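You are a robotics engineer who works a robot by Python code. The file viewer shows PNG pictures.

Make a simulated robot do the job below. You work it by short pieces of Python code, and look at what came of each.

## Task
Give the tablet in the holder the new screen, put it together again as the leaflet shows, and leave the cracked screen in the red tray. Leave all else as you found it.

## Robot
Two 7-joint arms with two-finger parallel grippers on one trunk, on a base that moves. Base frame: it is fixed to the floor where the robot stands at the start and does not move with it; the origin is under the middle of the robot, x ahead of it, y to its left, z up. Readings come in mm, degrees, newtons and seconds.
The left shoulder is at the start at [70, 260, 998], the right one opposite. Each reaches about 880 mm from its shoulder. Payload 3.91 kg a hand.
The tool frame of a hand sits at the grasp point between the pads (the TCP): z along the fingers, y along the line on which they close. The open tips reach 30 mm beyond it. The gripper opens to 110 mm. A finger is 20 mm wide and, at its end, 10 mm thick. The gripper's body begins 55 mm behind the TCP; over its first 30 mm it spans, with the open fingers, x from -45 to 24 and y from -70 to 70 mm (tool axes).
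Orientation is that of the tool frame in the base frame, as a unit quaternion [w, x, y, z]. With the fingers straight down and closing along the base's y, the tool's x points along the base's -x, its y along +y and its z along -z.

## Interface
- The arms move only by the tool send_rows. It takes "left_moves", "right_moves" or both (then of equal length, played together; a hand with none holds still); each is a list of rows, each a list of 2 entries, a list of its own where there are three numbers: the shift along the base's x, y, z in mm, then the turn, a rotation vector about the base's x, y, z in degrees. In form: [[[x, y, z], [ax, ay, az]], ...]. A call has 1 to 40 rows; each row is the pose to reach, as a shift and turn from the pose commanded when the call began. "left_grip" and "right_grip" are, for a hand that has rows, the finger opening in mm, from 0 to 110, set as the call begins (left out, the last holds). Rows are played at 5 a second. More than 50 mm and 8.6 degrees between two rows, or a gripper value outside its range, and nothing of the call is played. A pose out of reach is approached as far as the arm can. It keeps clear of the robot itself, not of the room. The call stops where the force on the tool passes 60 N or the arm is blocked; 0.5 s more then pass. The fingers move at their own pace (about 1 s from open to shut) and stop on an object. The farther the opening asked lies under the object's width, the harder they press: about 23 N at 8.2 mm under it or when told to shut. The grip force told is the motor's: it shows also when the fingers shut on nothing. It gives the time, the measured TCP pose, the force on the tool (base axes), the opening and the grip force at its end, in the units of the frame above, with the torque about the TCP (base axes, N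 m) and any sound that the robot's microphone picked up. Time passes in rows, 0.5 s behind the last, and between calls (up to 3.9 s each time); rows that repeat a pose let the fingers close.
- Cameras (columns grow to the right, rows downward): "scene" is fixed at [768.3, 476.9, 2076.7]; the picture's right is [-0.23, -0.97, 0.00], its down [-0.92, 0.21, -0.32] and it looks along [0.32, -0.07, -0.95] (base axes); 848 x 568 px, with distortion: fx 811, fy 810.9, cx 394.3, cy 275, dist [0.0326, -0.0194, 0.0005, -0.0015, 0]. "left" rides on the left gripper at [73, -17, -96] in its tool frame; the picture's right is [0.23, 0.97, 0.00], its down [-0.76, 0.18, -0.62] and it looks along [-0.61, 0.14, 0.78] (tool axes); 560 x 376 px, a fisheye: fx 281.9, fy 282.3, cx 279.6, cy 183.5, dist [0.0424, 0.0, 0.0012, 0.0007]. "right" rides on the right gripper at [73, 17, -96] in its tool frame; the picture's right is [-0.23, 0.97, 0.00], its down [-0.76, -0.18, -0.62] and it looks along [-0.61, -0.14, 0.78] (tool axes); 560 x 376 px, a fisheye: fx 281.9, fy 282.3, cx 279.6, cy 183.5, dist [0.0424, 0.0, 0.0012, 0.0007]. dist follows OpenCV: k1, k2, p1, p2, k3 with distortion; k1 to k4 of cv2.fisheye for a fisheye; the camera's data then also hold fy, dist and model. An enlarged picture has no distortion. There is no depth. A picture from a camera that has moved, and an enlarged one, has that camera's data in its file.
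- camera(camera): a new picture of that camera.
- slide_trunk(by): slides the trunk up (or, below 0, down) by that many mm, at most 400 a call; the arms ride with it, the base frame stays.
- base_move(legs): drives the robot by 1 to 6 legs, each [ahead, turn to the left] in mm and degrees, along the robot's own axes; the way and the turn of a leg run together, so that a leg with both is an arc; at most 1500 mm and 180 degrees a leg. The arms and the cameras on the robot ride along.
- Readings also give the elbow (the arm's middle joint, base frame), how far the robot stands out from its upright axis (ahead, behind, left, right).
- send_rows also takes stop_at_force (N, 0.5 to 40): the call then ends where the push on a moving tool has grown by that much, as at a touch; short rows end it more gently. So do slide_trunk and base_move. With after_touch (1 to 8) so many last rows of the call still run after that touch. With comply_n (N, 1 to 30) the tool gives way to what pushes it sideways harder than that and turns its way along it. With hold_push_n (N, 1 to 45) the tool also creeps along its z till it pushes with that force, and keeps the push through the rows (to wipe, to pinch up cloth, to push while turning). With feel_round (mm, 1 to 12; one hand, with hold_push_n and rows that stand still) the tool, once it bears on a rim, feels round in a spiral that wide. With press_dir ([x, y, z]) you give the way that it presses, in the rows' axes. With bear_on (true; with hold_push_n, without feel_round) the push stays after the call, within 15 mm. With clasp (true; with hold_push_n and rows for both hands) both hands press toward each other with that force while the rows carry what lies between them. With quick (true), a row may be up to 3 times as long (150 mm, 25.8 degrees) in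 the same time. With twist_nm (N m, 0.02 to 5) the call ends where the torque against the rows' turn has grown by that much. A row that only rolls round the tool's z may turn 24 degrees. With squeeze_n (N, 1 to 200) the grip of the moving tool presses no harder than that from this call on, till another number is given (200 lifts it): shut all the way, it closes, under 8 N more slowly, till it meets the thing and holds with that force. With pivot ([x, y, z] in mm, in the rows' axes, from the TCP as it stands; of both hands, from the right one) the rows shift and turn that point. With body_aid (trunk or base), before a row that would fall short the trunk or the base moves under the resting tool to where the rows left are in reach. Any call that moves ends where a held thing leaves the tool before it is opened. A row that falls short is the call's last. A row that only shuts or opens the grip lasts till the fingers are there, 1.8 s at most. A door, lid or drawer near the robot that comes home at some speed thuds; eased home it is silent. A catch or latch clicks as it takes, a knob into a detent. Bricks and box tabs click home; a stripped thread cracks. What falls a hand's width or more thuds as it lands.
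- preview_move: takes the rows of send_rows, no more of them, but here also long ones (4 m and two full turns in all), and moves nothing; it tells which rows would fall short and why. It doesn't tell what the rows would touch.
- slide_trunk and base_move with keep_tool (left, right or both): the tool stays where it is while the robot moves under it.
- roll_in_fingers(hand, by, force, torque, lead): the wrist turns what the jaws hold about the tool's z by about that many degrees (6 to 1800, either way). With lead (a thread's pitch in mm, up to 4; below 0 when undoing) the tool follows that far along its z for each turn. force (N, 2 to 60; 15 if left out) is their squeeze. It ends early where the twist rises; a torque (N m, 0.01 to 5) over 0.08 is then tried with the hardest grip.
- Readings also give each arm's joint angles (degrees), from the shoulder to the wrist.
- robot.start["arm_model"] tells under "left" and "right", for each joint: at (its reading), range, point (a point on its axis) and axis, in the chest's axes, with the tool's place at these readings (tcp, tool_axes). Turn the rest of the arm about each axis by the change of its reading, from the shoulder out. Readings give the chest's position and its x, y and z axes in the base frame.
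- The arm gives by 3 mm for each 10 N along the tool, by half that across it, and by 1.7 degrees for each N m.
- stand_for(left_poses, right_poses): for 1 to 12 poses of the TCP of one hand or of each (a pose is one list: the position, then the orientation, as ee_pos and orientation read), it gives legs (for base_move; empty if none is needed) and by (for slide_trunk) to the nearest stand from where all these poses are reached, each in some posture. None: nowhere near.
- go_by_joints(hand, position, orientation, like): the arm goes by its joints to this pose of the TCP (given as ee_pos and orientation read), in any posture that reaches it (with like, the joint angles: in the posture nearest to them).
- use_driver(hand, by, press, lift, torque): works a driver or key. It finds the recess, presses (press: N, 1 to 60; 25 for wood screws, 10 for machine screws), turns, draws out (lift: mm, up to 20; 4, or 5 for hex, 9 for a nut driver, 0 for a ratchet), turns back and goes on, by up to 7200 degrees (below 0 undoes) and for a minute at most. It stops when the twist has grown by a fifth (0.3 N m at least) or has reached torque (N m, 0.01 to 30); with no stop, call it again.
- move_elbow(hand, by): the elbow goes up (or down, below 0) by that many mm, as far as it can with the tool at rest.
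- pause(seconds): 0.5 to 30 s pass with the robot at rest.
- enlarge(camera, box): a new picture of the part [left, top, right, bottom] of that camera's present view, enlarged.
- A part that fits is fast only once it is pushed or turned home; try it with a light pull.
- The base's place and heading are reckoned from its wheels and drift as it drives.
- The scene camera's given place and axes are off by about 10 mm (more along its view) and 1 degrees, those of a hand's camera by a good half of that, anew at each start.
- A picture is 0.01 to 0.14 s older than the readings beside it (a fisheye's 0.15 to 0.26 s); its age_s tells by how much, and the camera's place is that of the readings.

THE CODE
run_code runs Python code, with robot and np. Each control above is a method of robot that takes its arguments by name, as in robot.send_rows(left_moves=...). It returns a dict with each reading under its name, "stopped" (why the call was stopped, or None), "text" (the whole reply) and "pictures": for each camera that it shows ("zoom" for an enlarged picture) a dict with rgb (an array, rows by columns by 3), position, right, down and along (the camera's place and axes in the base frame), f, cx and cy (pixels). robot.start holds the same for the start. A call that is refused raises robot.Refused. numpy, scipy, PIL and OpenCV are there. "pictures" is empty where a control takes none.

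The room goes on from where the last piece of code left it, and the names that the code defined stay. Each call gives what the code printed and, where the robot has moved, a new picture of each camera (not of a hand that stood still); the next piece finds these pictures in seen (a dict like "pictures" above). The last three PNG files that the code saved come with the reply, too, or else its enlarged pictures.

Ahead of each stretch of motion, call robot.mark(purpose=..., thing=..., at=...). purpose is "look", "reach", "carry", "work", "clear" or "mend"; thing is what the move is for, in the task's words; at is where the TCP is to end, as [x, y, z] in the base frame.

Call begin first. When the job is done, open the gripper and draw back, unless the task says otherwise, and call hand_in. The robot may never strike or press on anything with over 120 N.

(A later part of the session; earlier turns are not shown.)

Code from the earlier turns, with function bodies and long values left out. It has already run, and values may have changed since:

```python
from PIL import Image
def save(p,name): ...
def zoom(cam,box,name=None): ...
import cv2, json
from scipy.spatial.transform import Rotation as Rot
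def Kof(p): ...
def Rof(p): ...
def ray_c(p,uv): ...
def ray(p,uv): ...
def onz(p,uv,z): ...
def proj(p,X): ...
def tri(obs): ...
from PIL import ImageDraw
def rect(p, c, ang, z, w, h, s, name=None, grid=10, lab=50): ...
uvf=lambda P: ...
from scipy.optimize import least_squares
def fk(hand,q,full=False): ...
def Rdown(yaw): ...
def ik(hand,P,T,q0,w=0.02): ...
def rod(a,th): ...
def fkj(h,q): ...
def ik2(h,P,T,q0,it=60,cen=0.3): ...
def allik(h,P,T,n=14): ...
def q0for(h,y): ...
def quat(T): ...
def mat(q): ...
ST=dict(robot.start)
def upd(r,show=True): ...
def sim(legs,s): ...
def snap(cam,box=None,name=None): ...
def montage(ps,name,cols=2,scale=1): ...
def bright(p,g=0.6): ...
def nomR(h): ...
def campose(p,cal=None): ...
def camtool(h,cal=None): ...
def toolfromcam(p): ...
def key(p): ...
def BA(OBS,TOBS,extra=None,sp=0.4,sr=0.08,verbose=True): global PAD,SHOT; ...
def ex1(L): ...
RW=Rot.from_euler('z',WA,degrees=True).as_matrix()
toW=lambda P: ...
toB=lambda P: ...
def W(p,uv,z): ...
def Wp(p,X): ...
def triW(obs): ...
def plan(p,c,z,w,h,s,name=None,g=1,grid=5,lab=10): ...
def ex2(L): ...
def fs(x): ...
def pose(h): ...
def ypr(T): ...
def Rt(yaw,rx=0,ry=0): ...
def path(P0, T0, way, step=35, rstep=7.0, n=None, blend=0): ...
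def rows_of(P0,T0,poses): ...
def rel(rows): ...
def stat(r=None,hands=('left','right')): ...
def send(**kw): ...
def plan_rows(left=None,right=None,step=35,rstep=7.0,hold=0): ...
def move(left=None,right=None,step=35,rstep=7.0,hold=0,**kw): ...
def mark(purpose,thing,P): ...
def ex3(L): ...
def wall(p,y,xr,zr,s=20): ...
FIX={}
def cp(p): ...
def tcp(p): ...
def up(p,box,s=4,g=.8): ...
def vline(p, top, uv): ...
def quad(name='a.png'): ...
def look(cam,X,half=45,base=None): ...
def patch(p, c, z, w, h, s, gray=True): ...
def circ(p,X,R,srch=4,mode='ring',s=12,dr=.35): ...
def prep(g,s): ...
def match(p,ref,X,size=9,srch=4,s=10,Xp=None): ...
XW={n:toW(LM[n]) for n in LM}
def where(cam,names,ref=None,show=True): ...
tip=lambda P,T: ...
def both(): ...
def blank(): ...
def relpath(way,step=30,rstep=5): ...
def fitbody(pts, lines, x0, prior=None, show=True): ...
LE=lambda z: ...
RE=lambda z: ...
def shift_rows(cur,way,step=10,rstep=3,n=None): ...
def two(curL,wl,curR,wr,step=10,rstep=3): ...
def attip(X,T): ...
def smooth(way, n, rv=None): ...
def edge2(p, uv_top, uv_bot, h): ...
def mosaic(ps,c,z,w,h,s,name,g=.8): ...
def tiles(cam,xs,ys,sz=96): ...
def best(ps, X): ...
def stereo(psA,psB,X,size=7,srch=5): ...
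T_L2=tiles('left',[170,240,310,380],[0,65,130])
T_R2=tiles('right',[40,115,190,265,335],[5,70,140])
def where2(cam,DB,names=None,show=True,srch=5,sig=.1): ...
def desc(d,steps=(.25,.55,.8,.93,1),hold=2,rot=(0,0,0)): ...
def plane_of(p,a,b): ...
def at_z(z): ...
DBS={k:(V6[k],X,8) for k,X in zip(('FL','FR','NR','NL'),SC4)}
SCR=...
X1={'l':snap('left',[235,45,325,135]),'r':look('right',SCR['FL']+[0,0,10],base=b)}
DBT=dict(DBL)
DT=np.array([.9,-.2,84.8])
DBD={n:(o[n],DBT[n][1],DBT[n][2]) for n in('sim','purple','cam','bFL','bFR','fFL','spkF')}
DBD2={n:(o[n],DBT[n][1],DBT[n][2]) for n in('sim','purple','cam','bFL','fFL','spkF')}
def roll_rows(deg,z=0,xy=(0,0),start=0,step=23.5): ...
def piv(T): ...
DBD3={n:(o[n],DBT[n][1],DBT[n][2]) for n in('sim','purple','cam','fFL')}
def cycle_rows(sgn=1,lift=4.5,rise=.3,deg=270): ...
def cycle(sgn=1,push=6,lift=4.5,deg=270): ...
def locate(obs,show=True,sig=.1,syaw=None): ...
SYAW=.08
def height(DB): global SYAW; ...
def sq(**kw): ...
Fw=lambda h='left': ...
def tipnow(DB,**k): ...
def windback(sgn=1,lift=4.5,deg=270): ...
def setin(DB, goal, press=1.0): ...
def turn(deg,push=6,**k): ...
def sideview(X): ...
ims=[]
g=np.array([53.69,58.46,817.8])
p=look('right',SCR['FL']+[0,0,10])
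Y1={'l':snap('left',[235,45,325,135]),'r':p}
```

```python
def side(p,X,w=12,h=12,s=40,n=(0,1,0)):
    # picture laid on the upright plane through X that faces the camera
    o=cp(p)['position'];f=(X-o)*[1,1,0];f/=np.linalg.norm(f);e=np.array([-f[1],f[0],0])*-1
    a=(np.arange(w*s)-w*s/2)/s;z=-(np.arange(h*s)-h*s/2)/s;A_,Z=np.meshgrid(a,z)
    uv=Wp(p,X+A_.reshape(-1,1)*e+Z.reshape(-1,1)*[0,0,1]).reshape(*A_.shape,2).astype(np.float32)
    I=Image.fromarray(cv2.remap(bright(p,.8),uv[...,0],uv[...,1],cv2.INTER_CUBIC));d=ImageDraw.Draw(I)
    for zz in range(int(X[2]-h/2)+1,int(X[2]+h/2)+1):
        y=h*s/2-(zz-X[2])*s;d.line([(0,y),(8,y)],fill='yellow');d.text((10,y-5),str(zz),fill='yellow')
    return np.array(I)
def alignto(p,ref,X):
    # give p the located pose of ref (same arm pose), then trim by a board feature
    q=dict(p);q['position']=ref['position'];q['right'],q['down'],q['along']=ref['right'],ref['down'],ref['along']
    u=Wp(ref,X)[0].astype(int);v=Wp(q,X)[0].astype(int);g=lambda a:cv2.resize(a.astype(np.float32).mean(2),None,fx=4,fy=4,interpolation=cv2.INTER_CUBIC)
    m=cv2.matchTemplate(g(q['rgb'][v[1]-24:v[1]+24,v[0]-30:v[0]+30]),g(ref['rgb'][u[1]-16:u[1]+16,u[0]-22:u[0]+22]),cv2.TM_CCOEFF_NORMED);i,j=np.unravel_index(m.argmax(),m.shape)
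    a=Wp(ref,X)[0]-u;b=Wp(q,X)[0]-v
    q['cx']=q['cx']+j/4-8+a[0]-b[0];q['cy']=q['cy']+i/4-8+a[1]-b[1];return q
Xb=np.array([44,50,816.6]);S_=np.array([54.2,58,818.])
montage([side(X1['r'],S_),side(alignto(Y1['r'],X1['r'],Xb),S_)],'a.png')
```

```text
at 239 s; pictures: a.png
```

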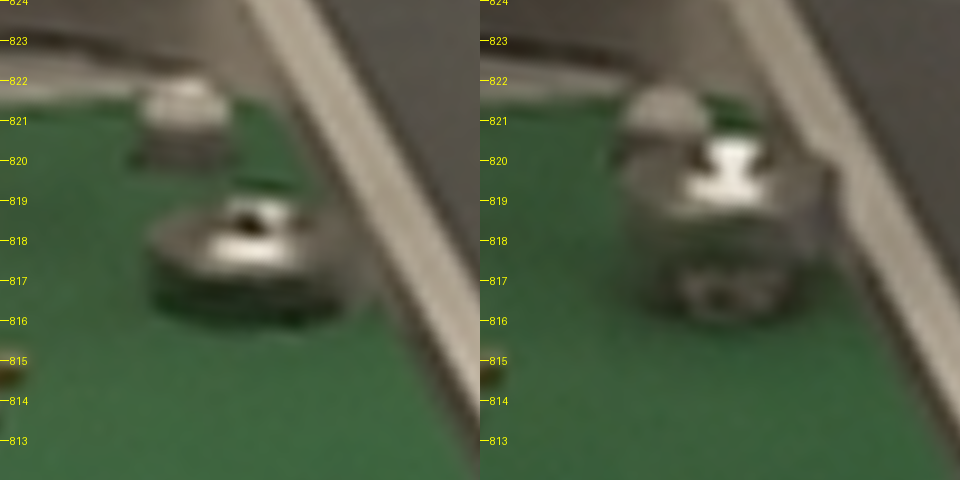

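```python
MDB={}   # name -> (X, size, [reference pictures])
def addref(DB):
    for n,(p,X,sz) in DB.items():
        if n in MDB and np.linalg.norm(MDB[n][0]-X)<1e-6: MDB[n][2].append(p)
        elif n not in MDB: MDB[n]=(X,sz,[p])
for DB in (DBT,DBD,DBD2,DBD3): addref(DB)
addref({'text1':(best(T_R2,np.array([22,-8,819.])),np.array([22,-8,819.]),(12,22)),'text2':(best(T_R2,np.array([6,-55,819.])),np.array([6,-55,819.]),(8,20)),
        'bar':(best(T_R2,np.array([-23,-15,819.])),np.array([-23,-15,819.]),(8,24)),'chipsN':(best(T_L2,np.array([-35,44,816.6])),np.array([-35,44,816.6]),10),
        'usb':(best(T_R2,np.array([-10.4,-93.4,817.6])),np.array([-10.4,-93.4,817.6]),(12,7))})
def visible(b,X):
    u,v=Wp(b,X)[0]
    if not(10<u<550 and 10<v<366):return False
    P,T=tcp(b);o=cp(b)['position'];a=T.T@(o-P);c=T.T@(X-P);w=ST[b['cam']+'_grip_width']
    for t in np.linspace(.05,.98,60):
        q=a+(c-a)*t
        if -90<q[2]<-50 and -48<q[0]<28 and abs(q[1])<74:return False
        if -55<q[2]<32 and abs(q[0])<14 and (w/2-4)*(w>18)<=abs(q[1])<w/2+(14 if q[2]>5 else 20):return False
    return True
def pickDB(cam,names=None,nmax=7,near=None):
    b=snap(cam);o=cp(b)['position'];out={}
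    cand=[n for n in (names or MDB) if visible(b,MDB[n][0])]
    c=tip(*tcp(b)) if near is None else near
    for n in sorted(cand,key=lambda n:np.linalg.norm(MDB[n][0]-c))[:nmax]:
        X,sz,refs=MDB[n];u=lambda a:a/np.linalg.norm(a)
        out[n]=(max(refs,key=lambda p:u(cp(p)['position']-X)@u(o-X)),X,sz)
    return out
def fresh(cam='left',names=None,nmax=8,show=True,sig=.2):
    DB=pickDB(cam,names,nmax);P,T,o=where2(cam,DB,show=show,sig=sig)
    return P,T,{n:(o[n],DB[n][1],DB[n][2]) for n in DB if n in o}
def goto_screw(n,yaw=0,h=6.5,via=8):
    P,T=pose('left');y0=ypr(T)[0]%360;t0=P+T@DT;tg=SCR[n]+[0,0,h+1.8]
    dy=yaw-y0;N=max(int(np.ceil(abs(dy)/8.3))+1,6)
    # shift and turn together
    v=np.ones(N);v[0]=v[-1]=.5;s=np.cumsum(v)/v.sum();rows=[]
    for t in s: rows.append([(tg-t0)*min(1,t*1.15)+[0,0,via*np.sin(np.pi*t)],[0,0,dy*t]])
    return rows,T
SCR['NL']=np.array([-55.2,58,817.8])
mark('reach','near board screw',[-55,58,909])
P,T=pose('left');t0=P+T@DT;tg=SCR['NL']+[0,0,7.5]
rows=relpath([([0,0,3],),(tg-t0+[0,0,3],),(tg-t0,)],step=30);r=sq(left_moves=rows)
dy=0-ypr(T)[0]%360;print(dy,robot.preview_move(left_moves=rel([[[0,0,0],[0,0,dy/2]],[[0,0,0],[0,0,dy]]]))['text'])
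r=send(left_moves=rel(roll_rows(dy)+[[[0,0,0],[0,0,dy]]]*2),pivot=piv(T))
Pl,Tl,DBn=fresh();print('tip',Pl+Tl@DT)
p=snap('left',[235,45,325,135]);print(circ(p,SCR['NL'],1.55,2,'dark')[1:],circ(p,SCR['NL'],2.75,2,'light')[1:])
montage([p,patch(p,SCR['NL'][:2],817.8,11,11,50,False)],'a.png')
```

```text
-307.21039355478945 every row is in reach
t 243.8 stopped: None ["left joints allow a turn about the tool's z of: [20.0, -320.0]"]
left P [-46.59  58.91 912.1 ] ypr [ 0.15 -0.04 -0.25] F [-0.87 -1.01  0.1 ] M [ 0.02 -0.01  0.02] w 13.3 gf 22.6 q [120, 18, -122, 144, -55, 1, -150]
left TCP [-46.61  58.79 910.13] ypr [ 0.28 -0.04 -0.37] tip [-46.42  58.77 880.13] corr [-0.07  0.    0.18 -1.49 -0.55 -1.03] res [0.45 0.21 0.26 0.07 0.49 0.12 0.09]
  ncc {'chipsN': 0.53, 'yellow': 0.29, 'fNL': 0.58, 'bNL': 0.65, 'bar': 0.72, 'text1': 0.98, 'text2': 0.96, 'spkN': 0.86}
tip [-46.97  58.52 825.33]
(0.2774914503097534, array([-54.98,  58.06, 817.8 ])) (0.6338374018669128, array([-55.15,  58.04, 817.8 ]))
at 244 s; pictures: scene, left, a.png
```

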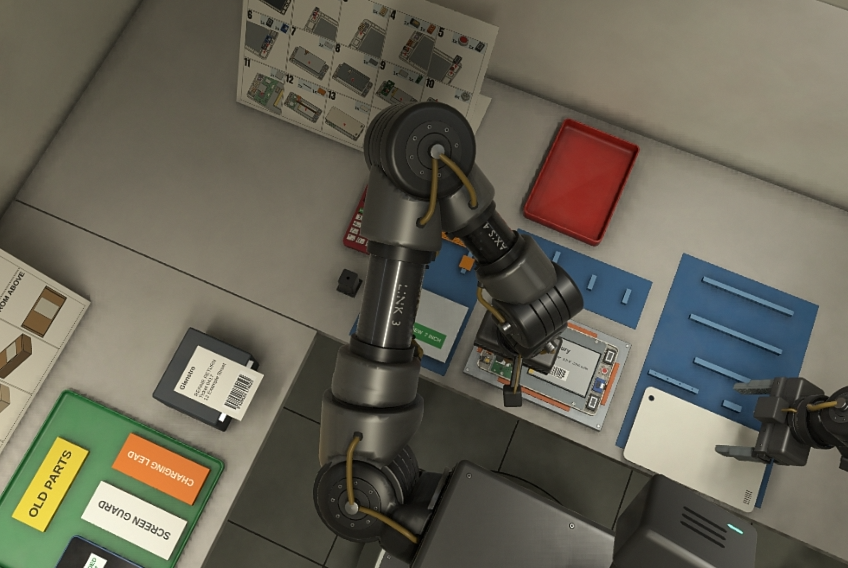

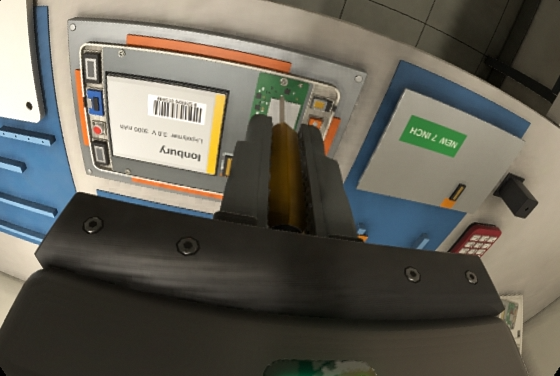

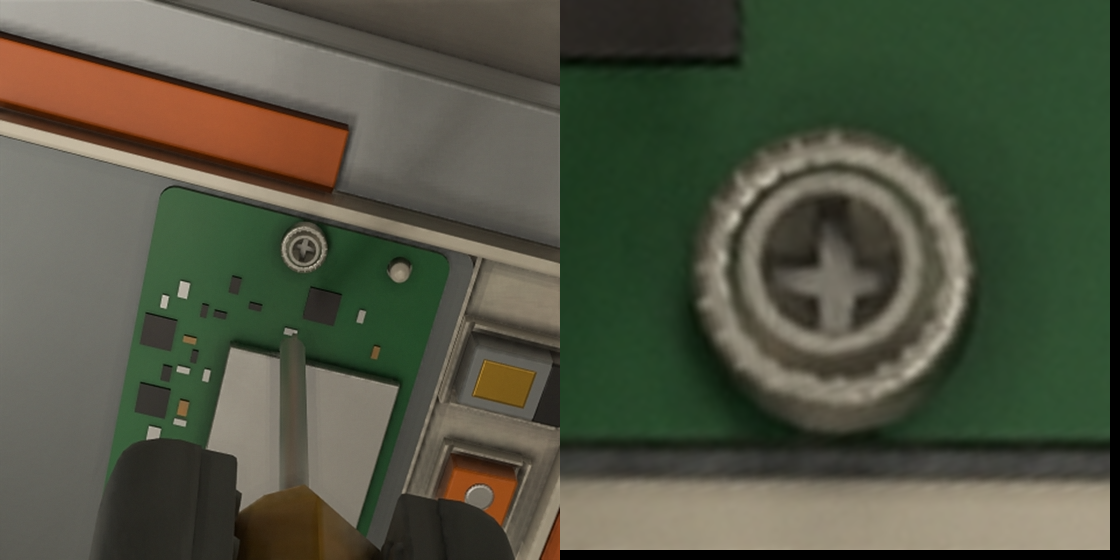

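```python
r=upd(robot.slide_trunk(by=85,keep_tool='both'),False);stat(r);print(ST['chest position'])
t=tipnow(DBn);print(t)
blank()
```

```text
t 245.7 stopped: None []
left P [-45.76  60.15 910.7 ] ypr [ 0.4  -0.15 -0.29] F [0.39 0.66 0.  ] M [-0.01 -0.01  0.01] w 13.3 gf 22.7 q [107, 15, -128, 139, -55, -13, -153]
right P [   2.72 -284.66  899.2 ] ypr [90.11 25.1   0.54] F [ 0.82 -0.27 -0.4 ] M [-0.04 -0.02 -0.02] w 88.2 gf 0.0 q [87, 45, -106, 126, -52, -6, 74]
[633.0, 349.4, 1222.4]
[-45.79  58.13 825.34]
at 246 s; pictures: scene, n.png
```

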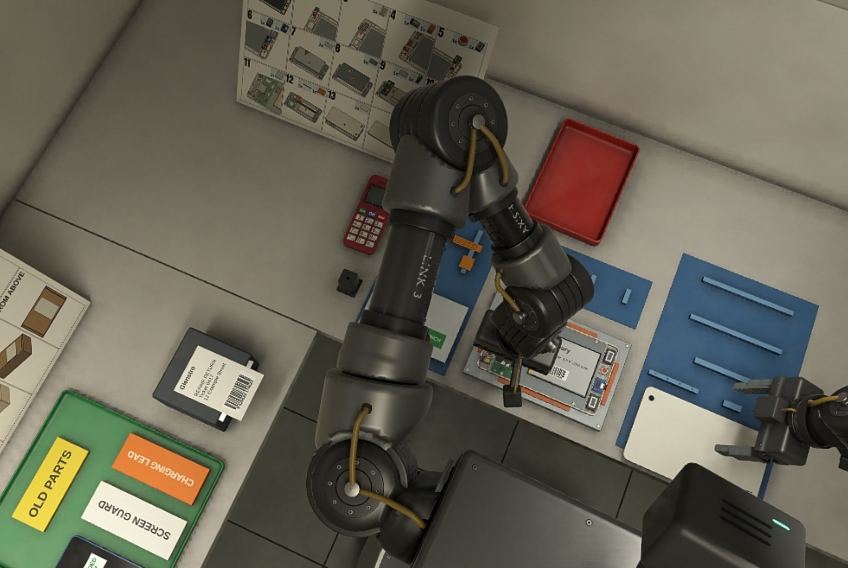

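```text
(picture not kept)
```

```python
mark('work','near board screw',[-54,58,901])
d=np.array([-55.0,58.05,820.5])-t
sq(left_moves=rel([[d*[.4,.4,.1]],[d*[.8,.8,.5]],[d],[d],[d]]))
def screwpos(X,R=1.5):
    p=snap('left',[235,45,325,135]);a=circ(p,X,R,1.5,'dark');return a[2],a[1],p
Pl,Tl,DBn=fresh(show=False);S_,c,p=screwpos(np.array([-55,58.05,817.8]));print('screw',S_,c,'tip',Pl+Tl@DT)
DBn={n:v for n,v in DBn.items()};DBn['loc']=(p,np.array([-44,50,816.5]),10)
g=S_-[0,0,1.8];HS=[]
t=setin(DBn,g);HS.append(t[2]);turn(270,10)
ims=[sideview(SCR['NL'])]
g[2]=t[2]+.3
windback(lift=6.0);t=setin(DBn,g);HS.append(t[2]);turn(270,5);ims.append(sideview(SCR['NL']));print(HS)
montage(ims,'a.png',6)
```

```text
screw [-55.88  57.83 817.8 ] 0.17896230518817902 tip [-55.49  57.49 820.68]
  off [ 0.31 -0.42  4.77] -> [-0.72  0.62  2.47] F [0.09 1.56 9.7 ] -> [ 0.22 -0.13  1.02] F [ 0.8  -0.41  7.9 ] -> [0.2  0.06 1.13] F [0.46 0.22 5.6 ] -> [0.24 0.08 0.94] F [-0.16  0.38  9.6 ]
  turned; F [1.25 1.17 9.8 ] Mz -0.04 t 255.7
  off [1.15 0.01 3.37] -> [-0.74 -0.16  1.33] F [1.04 0.27 9.  ] -> [ 0.52  0.18 -0.08] F [-0.3  -2.46  5.9 ]
  turned; F [ 0.39 -0.7   5.2 ] Mz 0.01 t 264.6
[np.float64(816.9407790034126), np.float64(817.1628708178235)]
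at 265 s; pictures: scene, left, a.png
```

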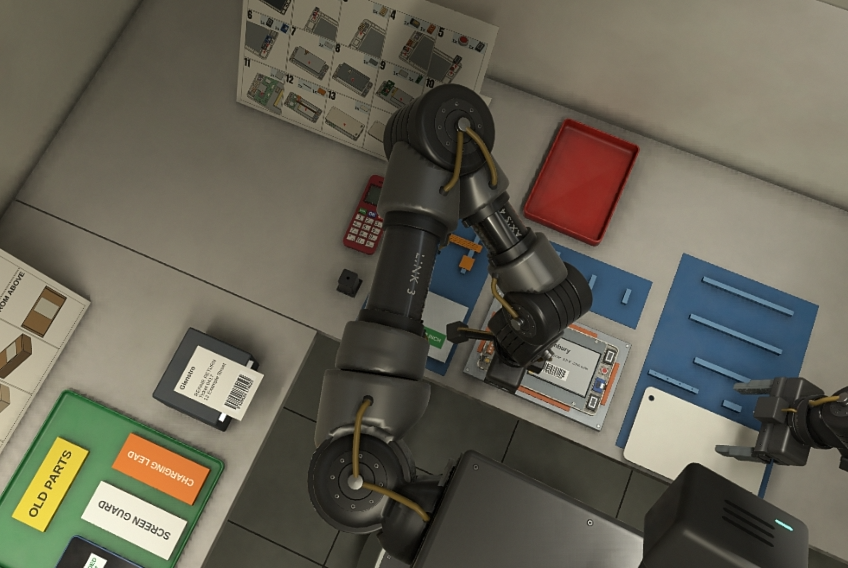

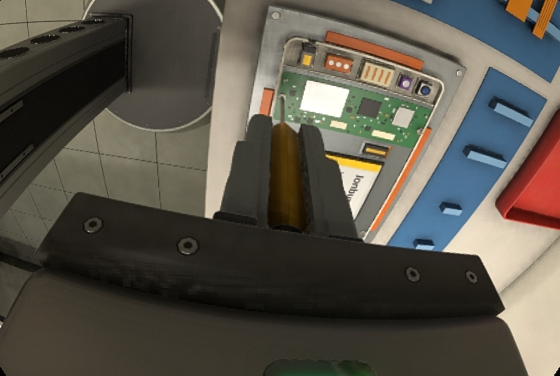

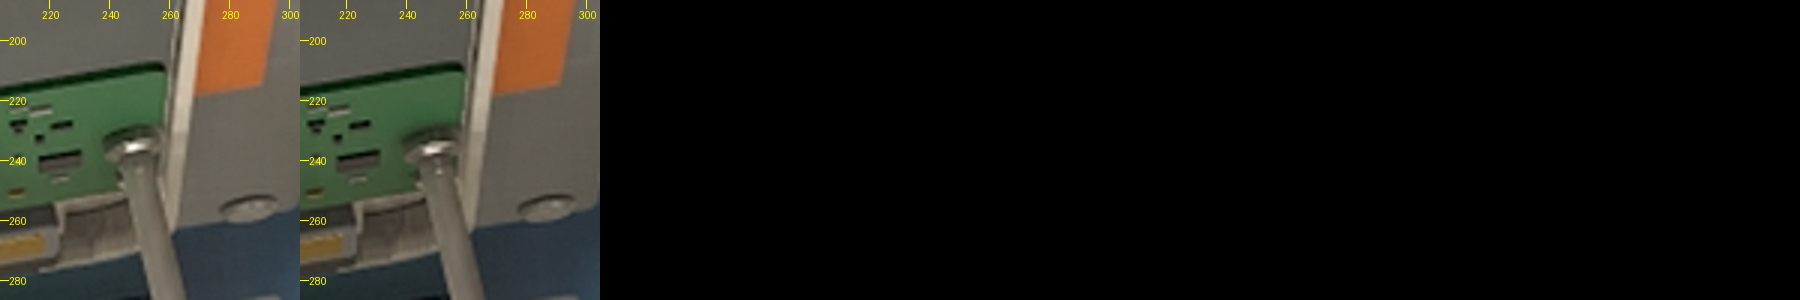

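```python
def setin(DB,goal,press=.8,gain=.7,tol=.95):
    t=tipnow(DB);d=(goal-t)*[gain,gain,1];print('  off',t-goal,end='')
    sq(left_moves=rel([[[d[0],d[1],min(0,d[2]+2.3)]],[[d[0],d[1],d[2]+.8]],[[d[0],d[1],d[2]-press]]]))
    for k in range(3):
        t=tipnow(DB);d=goal-t;print(' ->',-d,'Fz',Fw()[2].round(1),end='')
        if np.hypot(*d[:2])<tol:break
        up_=max(0,Fw()[2]*.3+.3);d[:2]*=gain
        sq(left_moves=rel([[[0,0,up_]],[[d[0],d[1],up_]],[[d[0],d[1],up_+d[2]-press]]]))
    return t
def turn(deg,push=6,**k):
    r=sq(left_moves=rel(roll_rows(deg)),pivot=piv(pose('left')[1]),hold_push_n=push,**k);print(' | F',Fw(),'Mz',ST['left_ft_torque'][2],'t',r['clock'],end='');return r
def pix(p,ref,uv,w,h,s=9):
    u,v=int(uv[0]),int(uv[1]);g=lambda a:cv2.resize(a.astype(np.float32).mean(2),None,fx=6,fy=6,interpolation=cv2.INTER_CUBIC)
    m=cv2.matchTemplate(g(p['rgb'][v-h-s:v+h+s,u-w-s:u+w+s]),g(ref['rgb'][v-h:v+h,u-w:u+w]),cv2.TM_CCOEFF_NORMED);i,j=np.unravel_index(m.argmax(),m.shape)
    return np.array([j/6-s,i/6-s]),m.max()
class Side:
    def __init__(s,X,refX):
        b=snap('right');u,v=Wp(b,X)[0];s.box=[int(u)-40,int(v)-40,int(u)+40,int(v)+40];s.p=snap('right',s.box);s.X=X;s.ref=Wp(s.p,refX)[0];s.h=Wp(s.p,X)[0];s.k=(Wp(s.p,X+[0,0,1])-Wp(s.p,X))[0];s.z=0;s.ims=[s.view(s.p)]
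    def view(s,p): u,v=s.h.astype(int);return up(p,[u-40,v-40,u+40,v+40],3)
    def step(s):
        p=snap('right',s.box);a,c=pix(p,s.p,s.h,int(abs(s.k[1])*3.3),int(abs(s.k[1])*1.5));b,c2=pix(p,s.p,s.ref,22,12)
        dz=(a-b)@s.k/(s.k@s.k);s.z+=dz;s.h=s.h+a;s.ref=s.ref+b;s.p=p;s.ims.append(s.view(p));print('  rise %.2f total %.2f (%.2f)'%(dz,s.z,c));return dz
REFR={'bFR':X1['r2']}
b=snap('right');p=look('right',SCR['NL'],base=b);print(Wp(p,SCR['NL']+[0,0,.5]));save(p,'b.png')
```

```text
[[263.98 270.98]]
at 265 s; pictures: b.png
```

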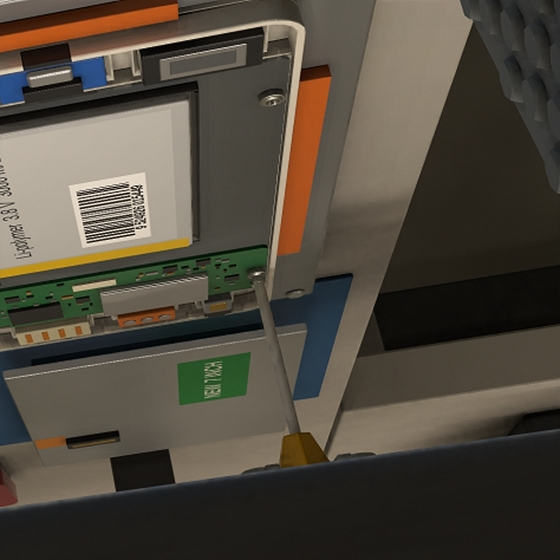

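```python
Pr,Tr=locate([(p,(256,274),SCR['NL']+[0,0,.6]),(p,(271,97),SCR['NR']),(p,(294,293),XW['bNL'])],sig=.3)
RFIX=FIX[key(p)];RPOSE=cp(p)
class Side2(Side):
    def __init__(s,X,refX):
        FIX[key(snap('right'))]=(np.eye(3),RPOSE['position']-toW(campose(snap('right'))[1]));super().__init__(X,refX)
sd=Side2(SCR['NL']+[0,0,.6],np.array([-40,46,816.5]))
g=np.array([-55.6,57.9,HS[-1]+.3])
for k in range(5):
    windback(lift=5.0);t=setin(DBn,g);turn(270,5);dz=sd.step();g[2]+=max(0,min(dz,.35))
montage(sd.ims,'a.png',6)
```

```text
right TCP [   1.34 -284.88  898.85] ypr [90.31 25.14  0.71] tip [   0.98 -272.14  871.69] corr [-0.04  0.    0.17 -0.85  0.53 -0.31] res [0.19 0.71 0.56]
  off [0.72 0.07 4.13] -> [ 0.13 -0.07  0.15] Fz 4.4 | F [-0.44  0.42  2.8 ] Mz 0.01 t 272.3  rise 0.34 total 0.34 (0.96)
  off [0.39 0.6  2.89] -> [ 0.04 -0.03 -0.  ] Fz 4.0 | F [0.31 1.1  3.4 ] Mz 0.01 t 280.1  rise 0.34 total 0.68 (0.98)
  off [0.39 0.33 2.69] -> [-0.12 -0.22  0.66] Fz 1.0 | F [1.51 0.99 3.6 ] Mz -0.04 t 287.8  rise 0.35 total 1.03 (0.98)
  off [-0.49  0.41  3.75] -> [ 0.21 -0.11 -0.19] Fz 4.3 | F [-0.52 -0.14  2.6 ] Mz -0.01 t 295.4  rise 0.16 total 1.19 (0.96)
  off [0.41 0.38 3.08] -> [1.26 0.24 0.63] Fz 1.1 -> [ 0.67 -0.01 -0.36] Fz 1.1 | F [-1.17 -1.11  4.1 ] Mz -0.03 t 304.0  rise 0.02 total 1.21 (0.96)
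at 304 s; pictures: scene, a.png
```

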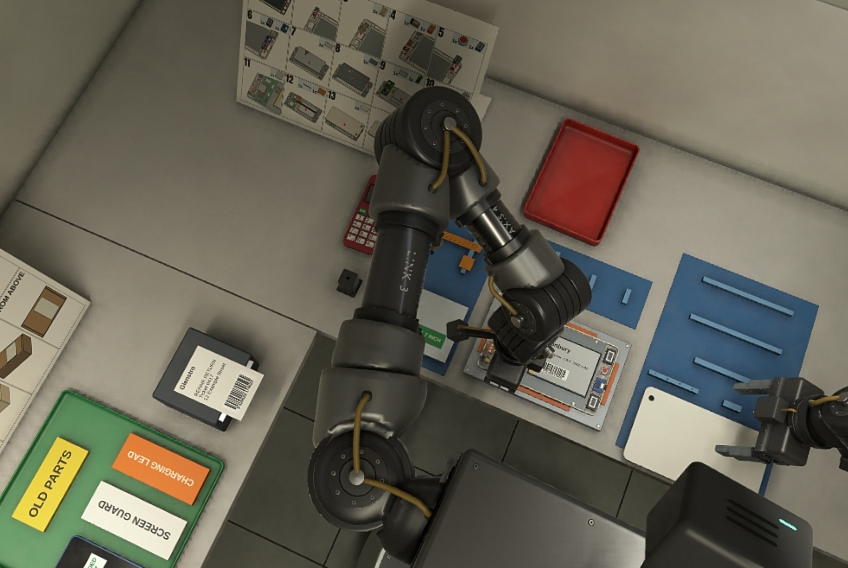

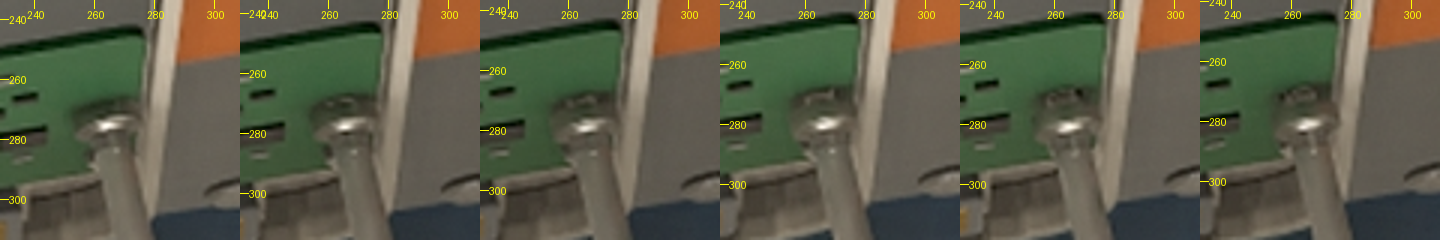

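```python
def travel(tg,dyaw,t0=None,via=5):
    P,T=pose('left');t0=(P+T@DT) if t0 is None else t0;d=np.array(tg,float)-t0;up0=max(d[2],0)+via
    rows=[[[0,0,3],[0,0,0]],[[0,0,up0],[0,0,0]]];n=int(np.ceil(np.hypot(*d[:2])/28))+1;v=np.ones(n);v[0]=v[-1]=.5;a=0
    for s in np.cumsum(v)/v.sum():
        a=np.sign(dyaw)*min(abs(dyaw),abs(a)+8.3);rows.append([[d[0]*s,d[1]*s,up0],[0,0,a]])
    if abs(dyaw-a)>.1: rows+=roll_rows(dyaw-a,up0,d[:2],a)
    rows+=[[[d[0],d[1],(up0+d[2])/2],[0,0,dyaw]]]+[[d,[0,0,dyaw]]]*3
    return sq(left_moves=rel(rows),pivot=piv(T))
mark('reach','near plate screw',[-54,-62,906])
P,T=pose('left');t0=np.array([-55.5,57.9,817.8-1.5])
travel(SCR['NR']+[0,0,4.5],-(ypr(T)[0]%360),t0);stat(None,['left'])
Pl,Tl,DBn=fresh();print('tip',Pl+Tl@DT)
S_,c,p=screwpos(SCR['NR']);print('screw',S_,c,circ(p,SCR['NR'],2.75,1.5,'light')[1:])
montage([p,patch(p,SCR['NR'][:2],816.7,11,11,50,False),look('right',SCR['NR'])],'a.png',3)
```

```text
left P [-55.69 -60.86 908.2 ] ypr [ 0.15 -0.   -0.36] F [-0.7  -0.39 -1.2 ] M [-0.01 -0.01 -0.01] w 13.3 gf 23.2 q [100, -2, -117, 127, -62, -8, -144]
left TCP [-55.15 -60.74 906.38] ypr [ 0.2  -0.06 -0.49] tip [-54.9  -60.76 876.38] corr [-0.01 -0.02  0.17 -0.36 -1.08  0.78] res [0.34 0.54 0.33 0.26 0.13]
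  ncc {'spkN': 0.8, 'bNR': 0.86, 'chipsN': 0.23, 'fNL': 0.36, 'yellow': 0.25, 'dots': 0.52, 'sim': 0.96, 'purple': 0.81}
tip [-55.33 -61.02 821.58]
screw [-55.08 -61.87 816.7 ] 0.5634865760803223 (0.4271693527698517, array([-55.27, -61.9 , 816.7 ]))
at 309 s; pictures: scene, left, a.png
```

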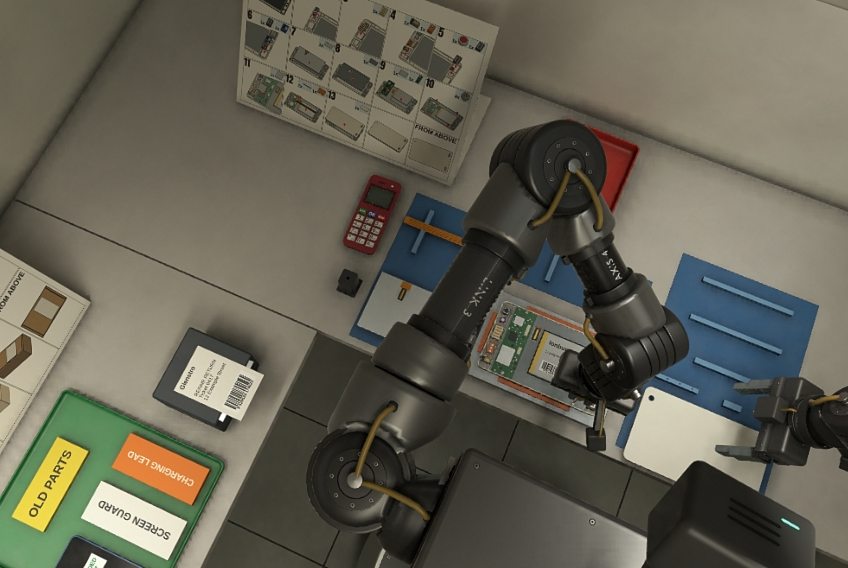

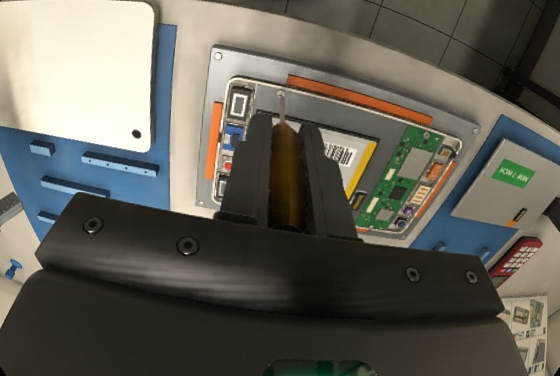

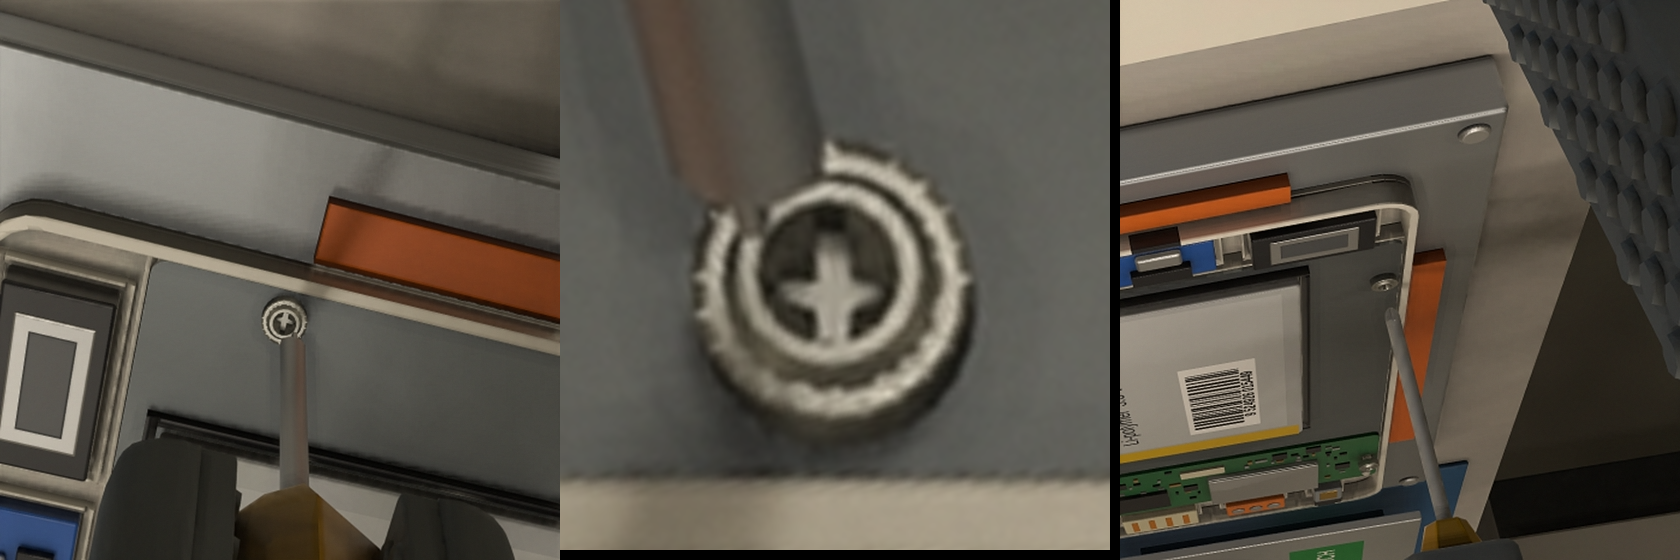

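```python
def undo(n,DB,S_,refX,nmax=11,z0=None):
    g=S_-[0,0,1.3]
    t=setin(DB,g,press=1.2);g[2]=t[2] if Fw()[2]>2.5 else g[2]
    turn(270,9);print();sd=Side2(S_+[0,0,.3],refX);g[2]+=.3;lift=5.8
    for k in range(nmax-1):
        windback(lift=lift);lift=5.0;t=setin(DB,g);turn(270,5);dz=sd.step();g[2]+=max(0,min(dz,.35))
        if dz<.12 and k>=4:break
    montage(sd.ims,'a.png',6);return sd
DBn={k:DBn[k] for k in('spkN','bNR','sim','dots')}
DBn['fence']=(p,W(p,(330,199),812.8)[0],8);DBn['pc']=(p,W(p,(152,262),815)[0],7)
mark('work','near plate screw',[-54,-62,900])
sd=undo('NR',DBn,S_,np.array([-39,-75,816.3]))
```

```text
off [-0.32  0.87  6.27] -> [-0.13  0.04  0.14] Fz 4.1 | F [-0.86  2.85  9.1 ] Mz 0.02 t 312.9
  off [ 0.99 -0.25  2.84] -> [0.77 0.37 1.82] Fz 6.9 | F [-1.24 -0.17  6.3 ] Mz 0.01 t 320.4  rise 0.12 total 0.12 (0.94)
  off [0.01 0.49 2.95] -> [ 0.15 -0.19  1.66] Fz 1.6 | F [-0.44  0.42  6.7 ] Mz 0.01 t 327.8  rise 0.31 total 0.43 (0.95)
  off [-1.03  0.09  3.58] -> [-0.43 -0.23  0.64] Fz 2.4 | F [0.41 0.8  7.5 ] Mz 0.0 t 335.5  rise 0.34 total 0.77 (0.90)
  off [-0.68 -0.63  3.5 ] -> [-0.12 -0.07  1.52] Fz 2.1 | F [-1.21  0.97  3.4 ] Mz -0.03 t 343.3  rise 0.34 total 1.11 (0.95)
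  off [-0.9   0.38  3.79] -> [-0.13 -0.31  0.64] Fz 4.4 | F [0.25 0.68 6.4 ] Mz -0.01 t 350.8  rise 0.27 total 1.38 (0.90)
  off [-1.04  0.49  3.96] -> [-0.22 -0.27  0.32] Fz 3.4 | F [-0.84  0.13  2.9 ] Mz 0.0 t 358.6  rise -0.06 total 1.32 (0.89)
at 359 s; pictures: scene, left, a.png
```

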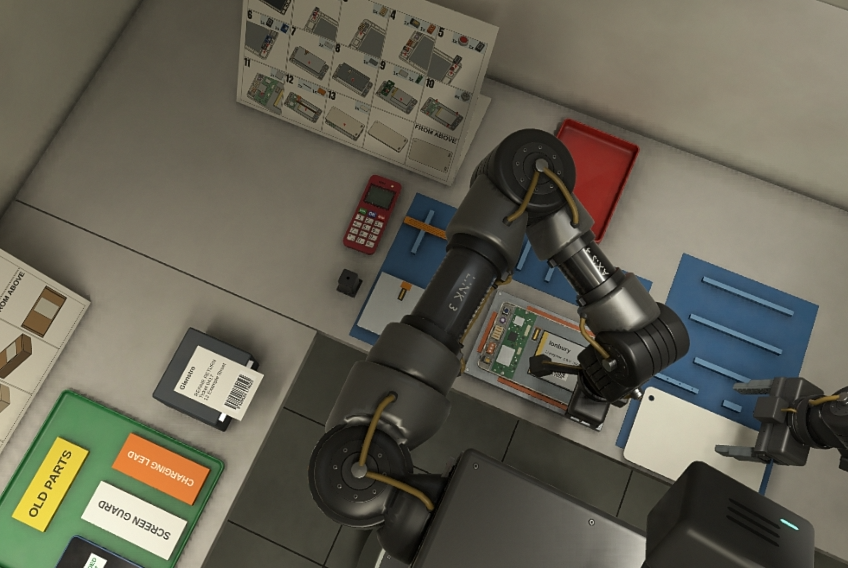

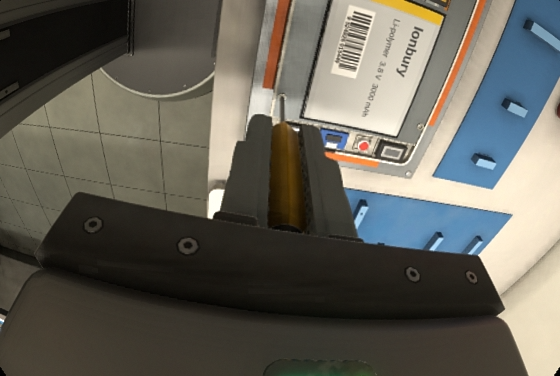

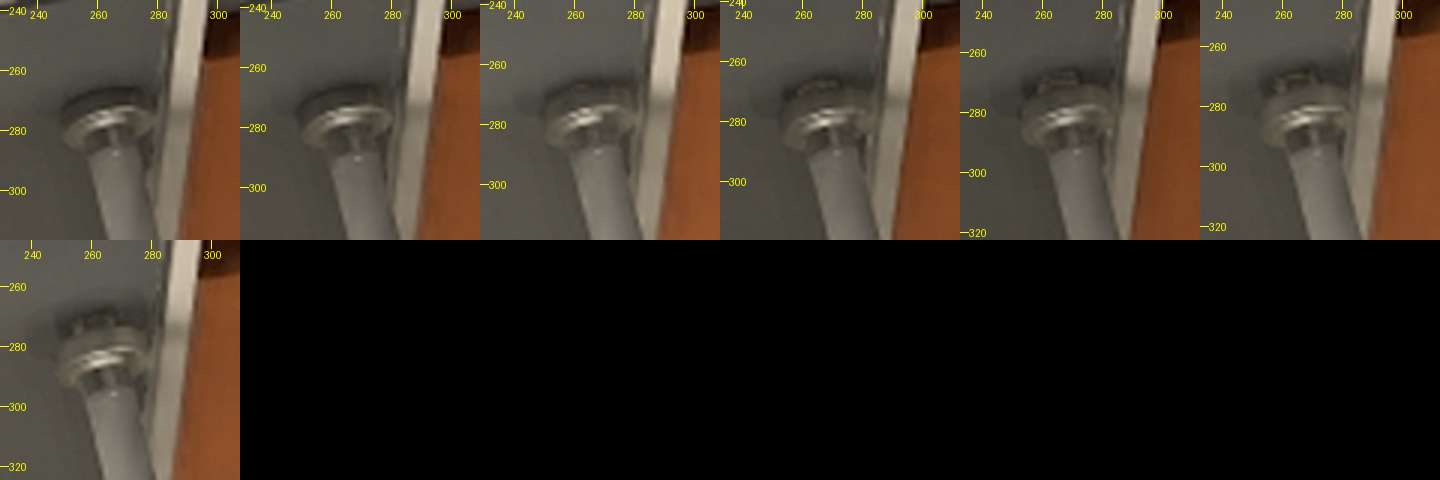

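```python
DBSCR={'NR':(DBn,S_)}
mark('reach','far plate screw',[55,-62,906])
P,T=pose('left');t0=np.array([-55.2,-62,816.7-1.2])
travel(SCR['FR']+[0,0,4.5],-(ypr(T)[0]%360),t0);stat(None,['left'])
Pl,Tl,DBn=fresh();print('tip',Pl+Tl@DT)
S_,c,p=screwpos(SCR['FR']);print('screw',S_,c,circ(p,SCR['FR'],2.75,1.5,'light')[1:])
montage([p,patch(p,SCR['FR'][:2],816.7,11,11,50,False),look('right',SCR['FR'])],'a.png',3)
```

```text
left P [ 55.08 -62.3  907.6 ] ypr [ 0.51 -0.07 -0.51] F [0.12 0.34 0.  ] M [-0.01  0.01 -0.02] w 13.3 gf 23.1 q [108, -3, -132, 108, -44, 5, -162]
left TCP [ 55.04 -62.18 906.57] ypr [ 0.45 -0.11 -0.54] tip [ 55.32 -62.23 876.57] corr [-0.07  0.01 -0.13 -1.35 -0.14  0.41] res [0.18 0.17 0.23 0.32 0.57 0.59 1.49]
  ncc {'spkF': 0.84, 'text2': 0.97, 'bFR': 0.71, 'text1': 0.99, 'chips': 0.92, 'fFL': 0.57, 'railf': 0.69, 'chipsN': 0.28}
tip [ 54.94 -62.54 821.77]
screw [ 54.23 -62.17 816.7 ] 0.4542107880115509 (0.4996532201766968, array([ 54.05, -62.24, 816.7 ]))
at 363 s; pictures: scene, left, a.png
```

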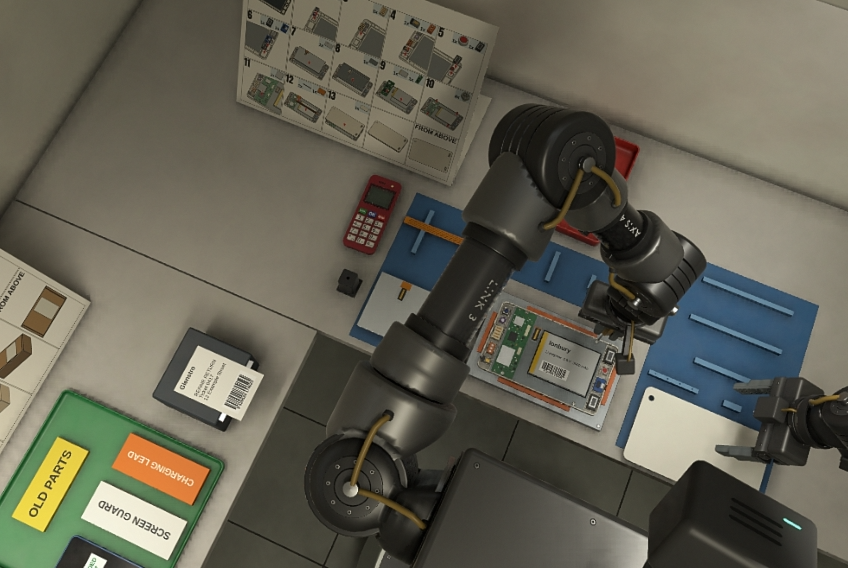

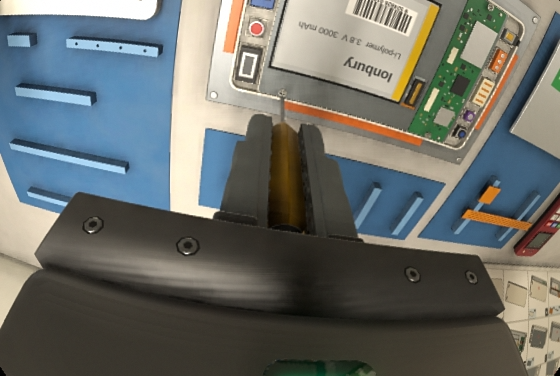

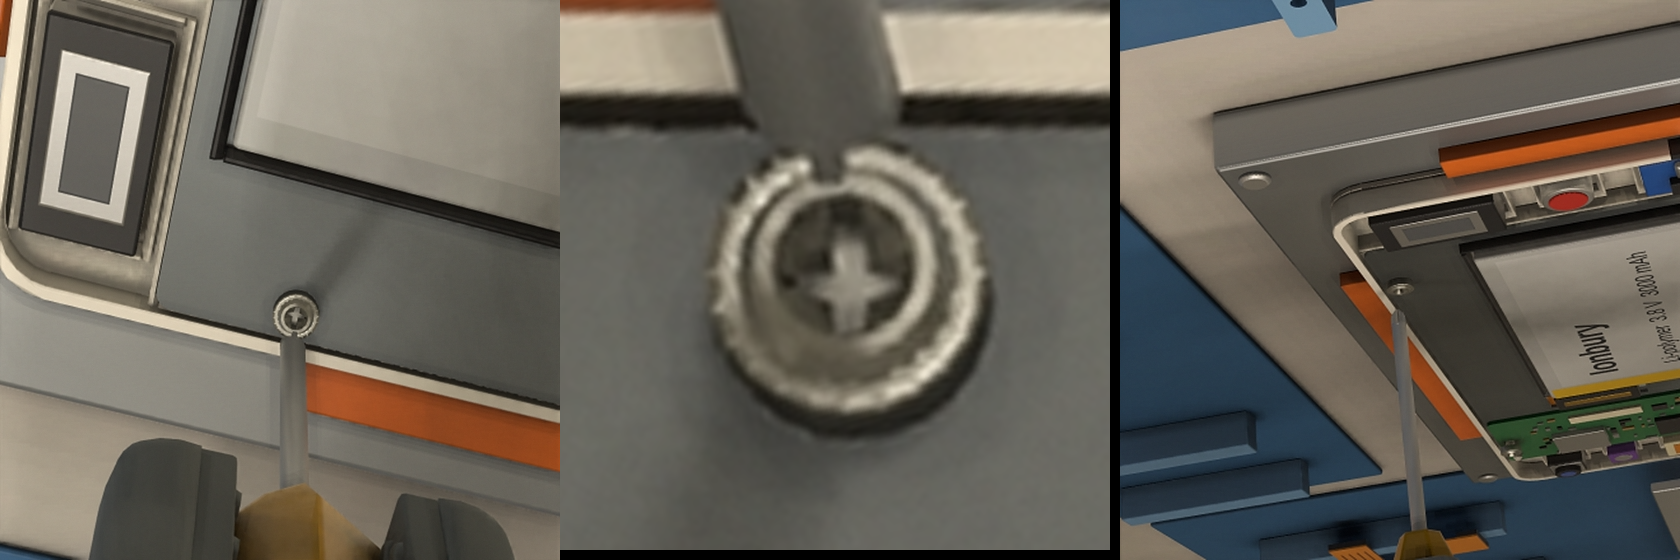

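```python
DBn={k:DBn[k] for k in('spkF','text2','bFR','text1','chips','fFL')}
DBSCR['FR']=(DBn,S_)
mark('work','far plate screw',[55,-62,900])
sd=undo('FR',DBn,S_,np.array([38,-76,816.3]),nmax=8)
```

```text
off [ 0.8  -0.36  6.24] -> [-0.37 -0.06  1.45] Fz 4.6 | F [-1.66 -0.11  9.8 ] Mz -0.01 t 367.1
  off [1.34 1.14 1.62] -> [-0.02  0.25  0.1 ] Fz 2.3 | F [-0.59  0.8   6.9 ] Mz -0.01 t 374.6  rise 0.21 total 0.21 (0.95)
  off [-0.52  0.14  2.67] -> [-0.47 -0.28 -0.56] Fz 0.9 | F [-0.46 -0.22  2.4 ] Mz -0.01 t 382.3  rise 0.32 total 0.52 (0.98)
  off [-0.95  0.47  2.34] -> [-0.54 -0.77  1.12] Fz 0.9 | F [-0.58  0.44  3.3 ] Mz 0.05 t 390.1  rise 0.23 total 0.75 (0.97)
  off [ 0.15 -0.35  2.88] -> [0.04 0.24 1.46] Fz 1.7 | F [-2.69 -0.74  5.1 ] Mz -0.02 t 397.7  rise 0.35 total 1.11 (0.92)
  off [-0.61  1.13  2.41] -> [0.42 0.05 1.07] Fz 0.6 | F [-2.57  0.96  7.  ] Mz 0.02 t 405.3  rise 0.23 total 1.33 (0.98)
  off [-0.31  0.7   2.4 ] -> [0.52 0.28 1.98] Fz 1.3 | F [-1.22 -0.03  5.7 ] Mz 0.01 t 412.7  rise 0.20 total 1.53 (0.98)
  off [0.1  1.13 2.21] -> [0.68 0.35 0.82] Fz 3.3 | F [-1.19 -1.25  3.5 ] Mz -0.02 t 420.3  rise -0.00 total 1.53 (0.97)
at 420 s; pictures: scene, left, a.png
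```

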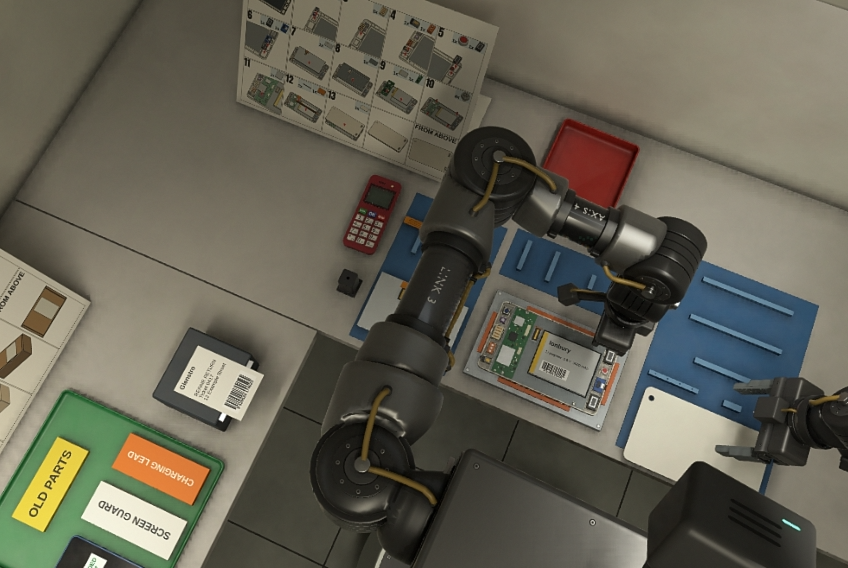

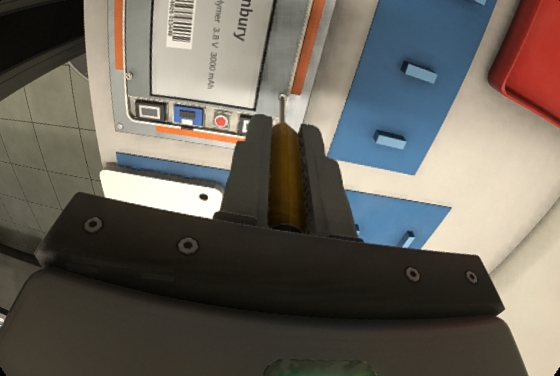

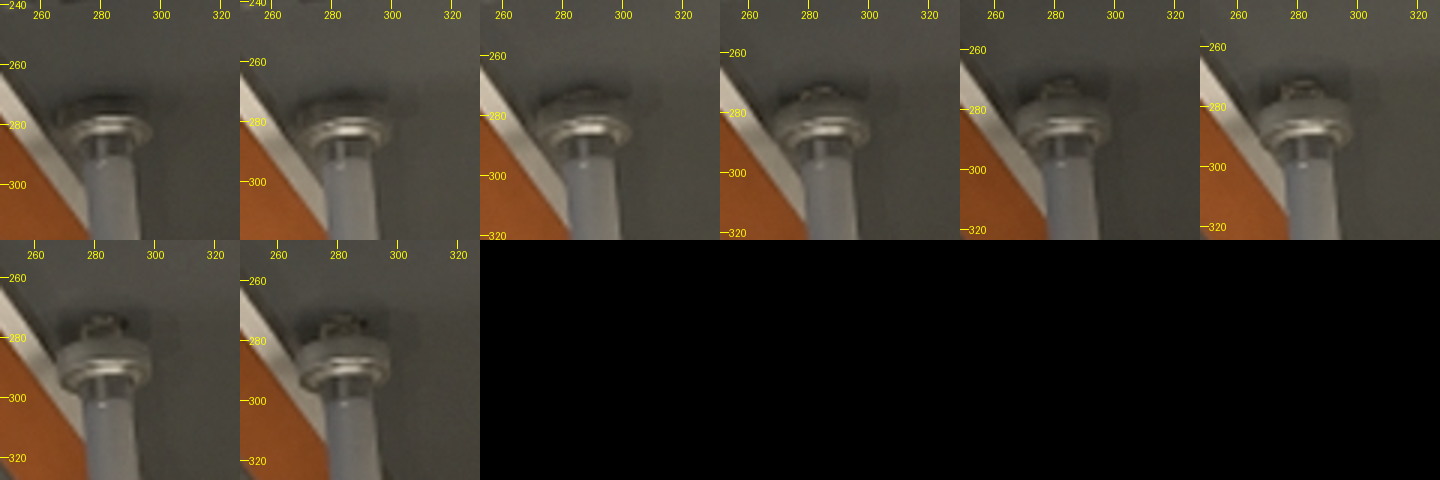

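```python
mark('carry','screwdriver',[-13.4,345.2,927])
r=sq(left_moves=rel([[[0,0,z]] for z in (2,5,10,18)]))
wl=[([50,-35,935],None),([-8,325,943],Rt(180)),([-13.4,345,936],None,14),([-13.4,345,927],None,5)]
kw=plan_rows(wl,step=35,rstep=8.3,hold=3);print(robot.preview_move(**kw)['text']);r=send(**kw)
Pl,Tl,o=where2('left',DBS,['FL','FR','con','label'],sig=.2);print('tip',Pl+Tl@DT)
V9=snap('left',[240,50,330,140]);print(circ(V9,np.array([-14.26,345.17,835.35]),2.3,2.5,'dark')[1:])
montage([bright(V9,.7)],'a.png',1)
Z3={'tab':snap('scene',[465,285,635,435],'b.png')}
```

```text
every row is in reach
t 425.6 stopped: None ["left joints allow a turn about the tool's z of: [130.0, -210.0]"]
left P [-14.46 345.12 927.5 ] ypr [179.93   0.22   0.43] F [ 0.82 -0.27 -0.2 ] M [-0.01  0.   -0.01] w 13.3 gf 23.5 q [108, 72, -124, 125, -73, -5, -37]
left TCP [-14.34 344.97 925.96] ypr [179.98   0.25   0.48] tip [-14.59 345.1  895.96] corr [-0.01 -0.    0.   -0.12 -0.29 -0.27] res [0.07 0.04 0.11 0.04]
  ncc {'FL': 0.97, 'FR': 0.92, 'con': 0.99, 'label': 0.99}
tip [-14.14 345.54 841.16]
(0.45068711042404175, array([-14.22, 345.58, 835.35]))
at 426 s; pictures: scene, left, a.png, b.png
```

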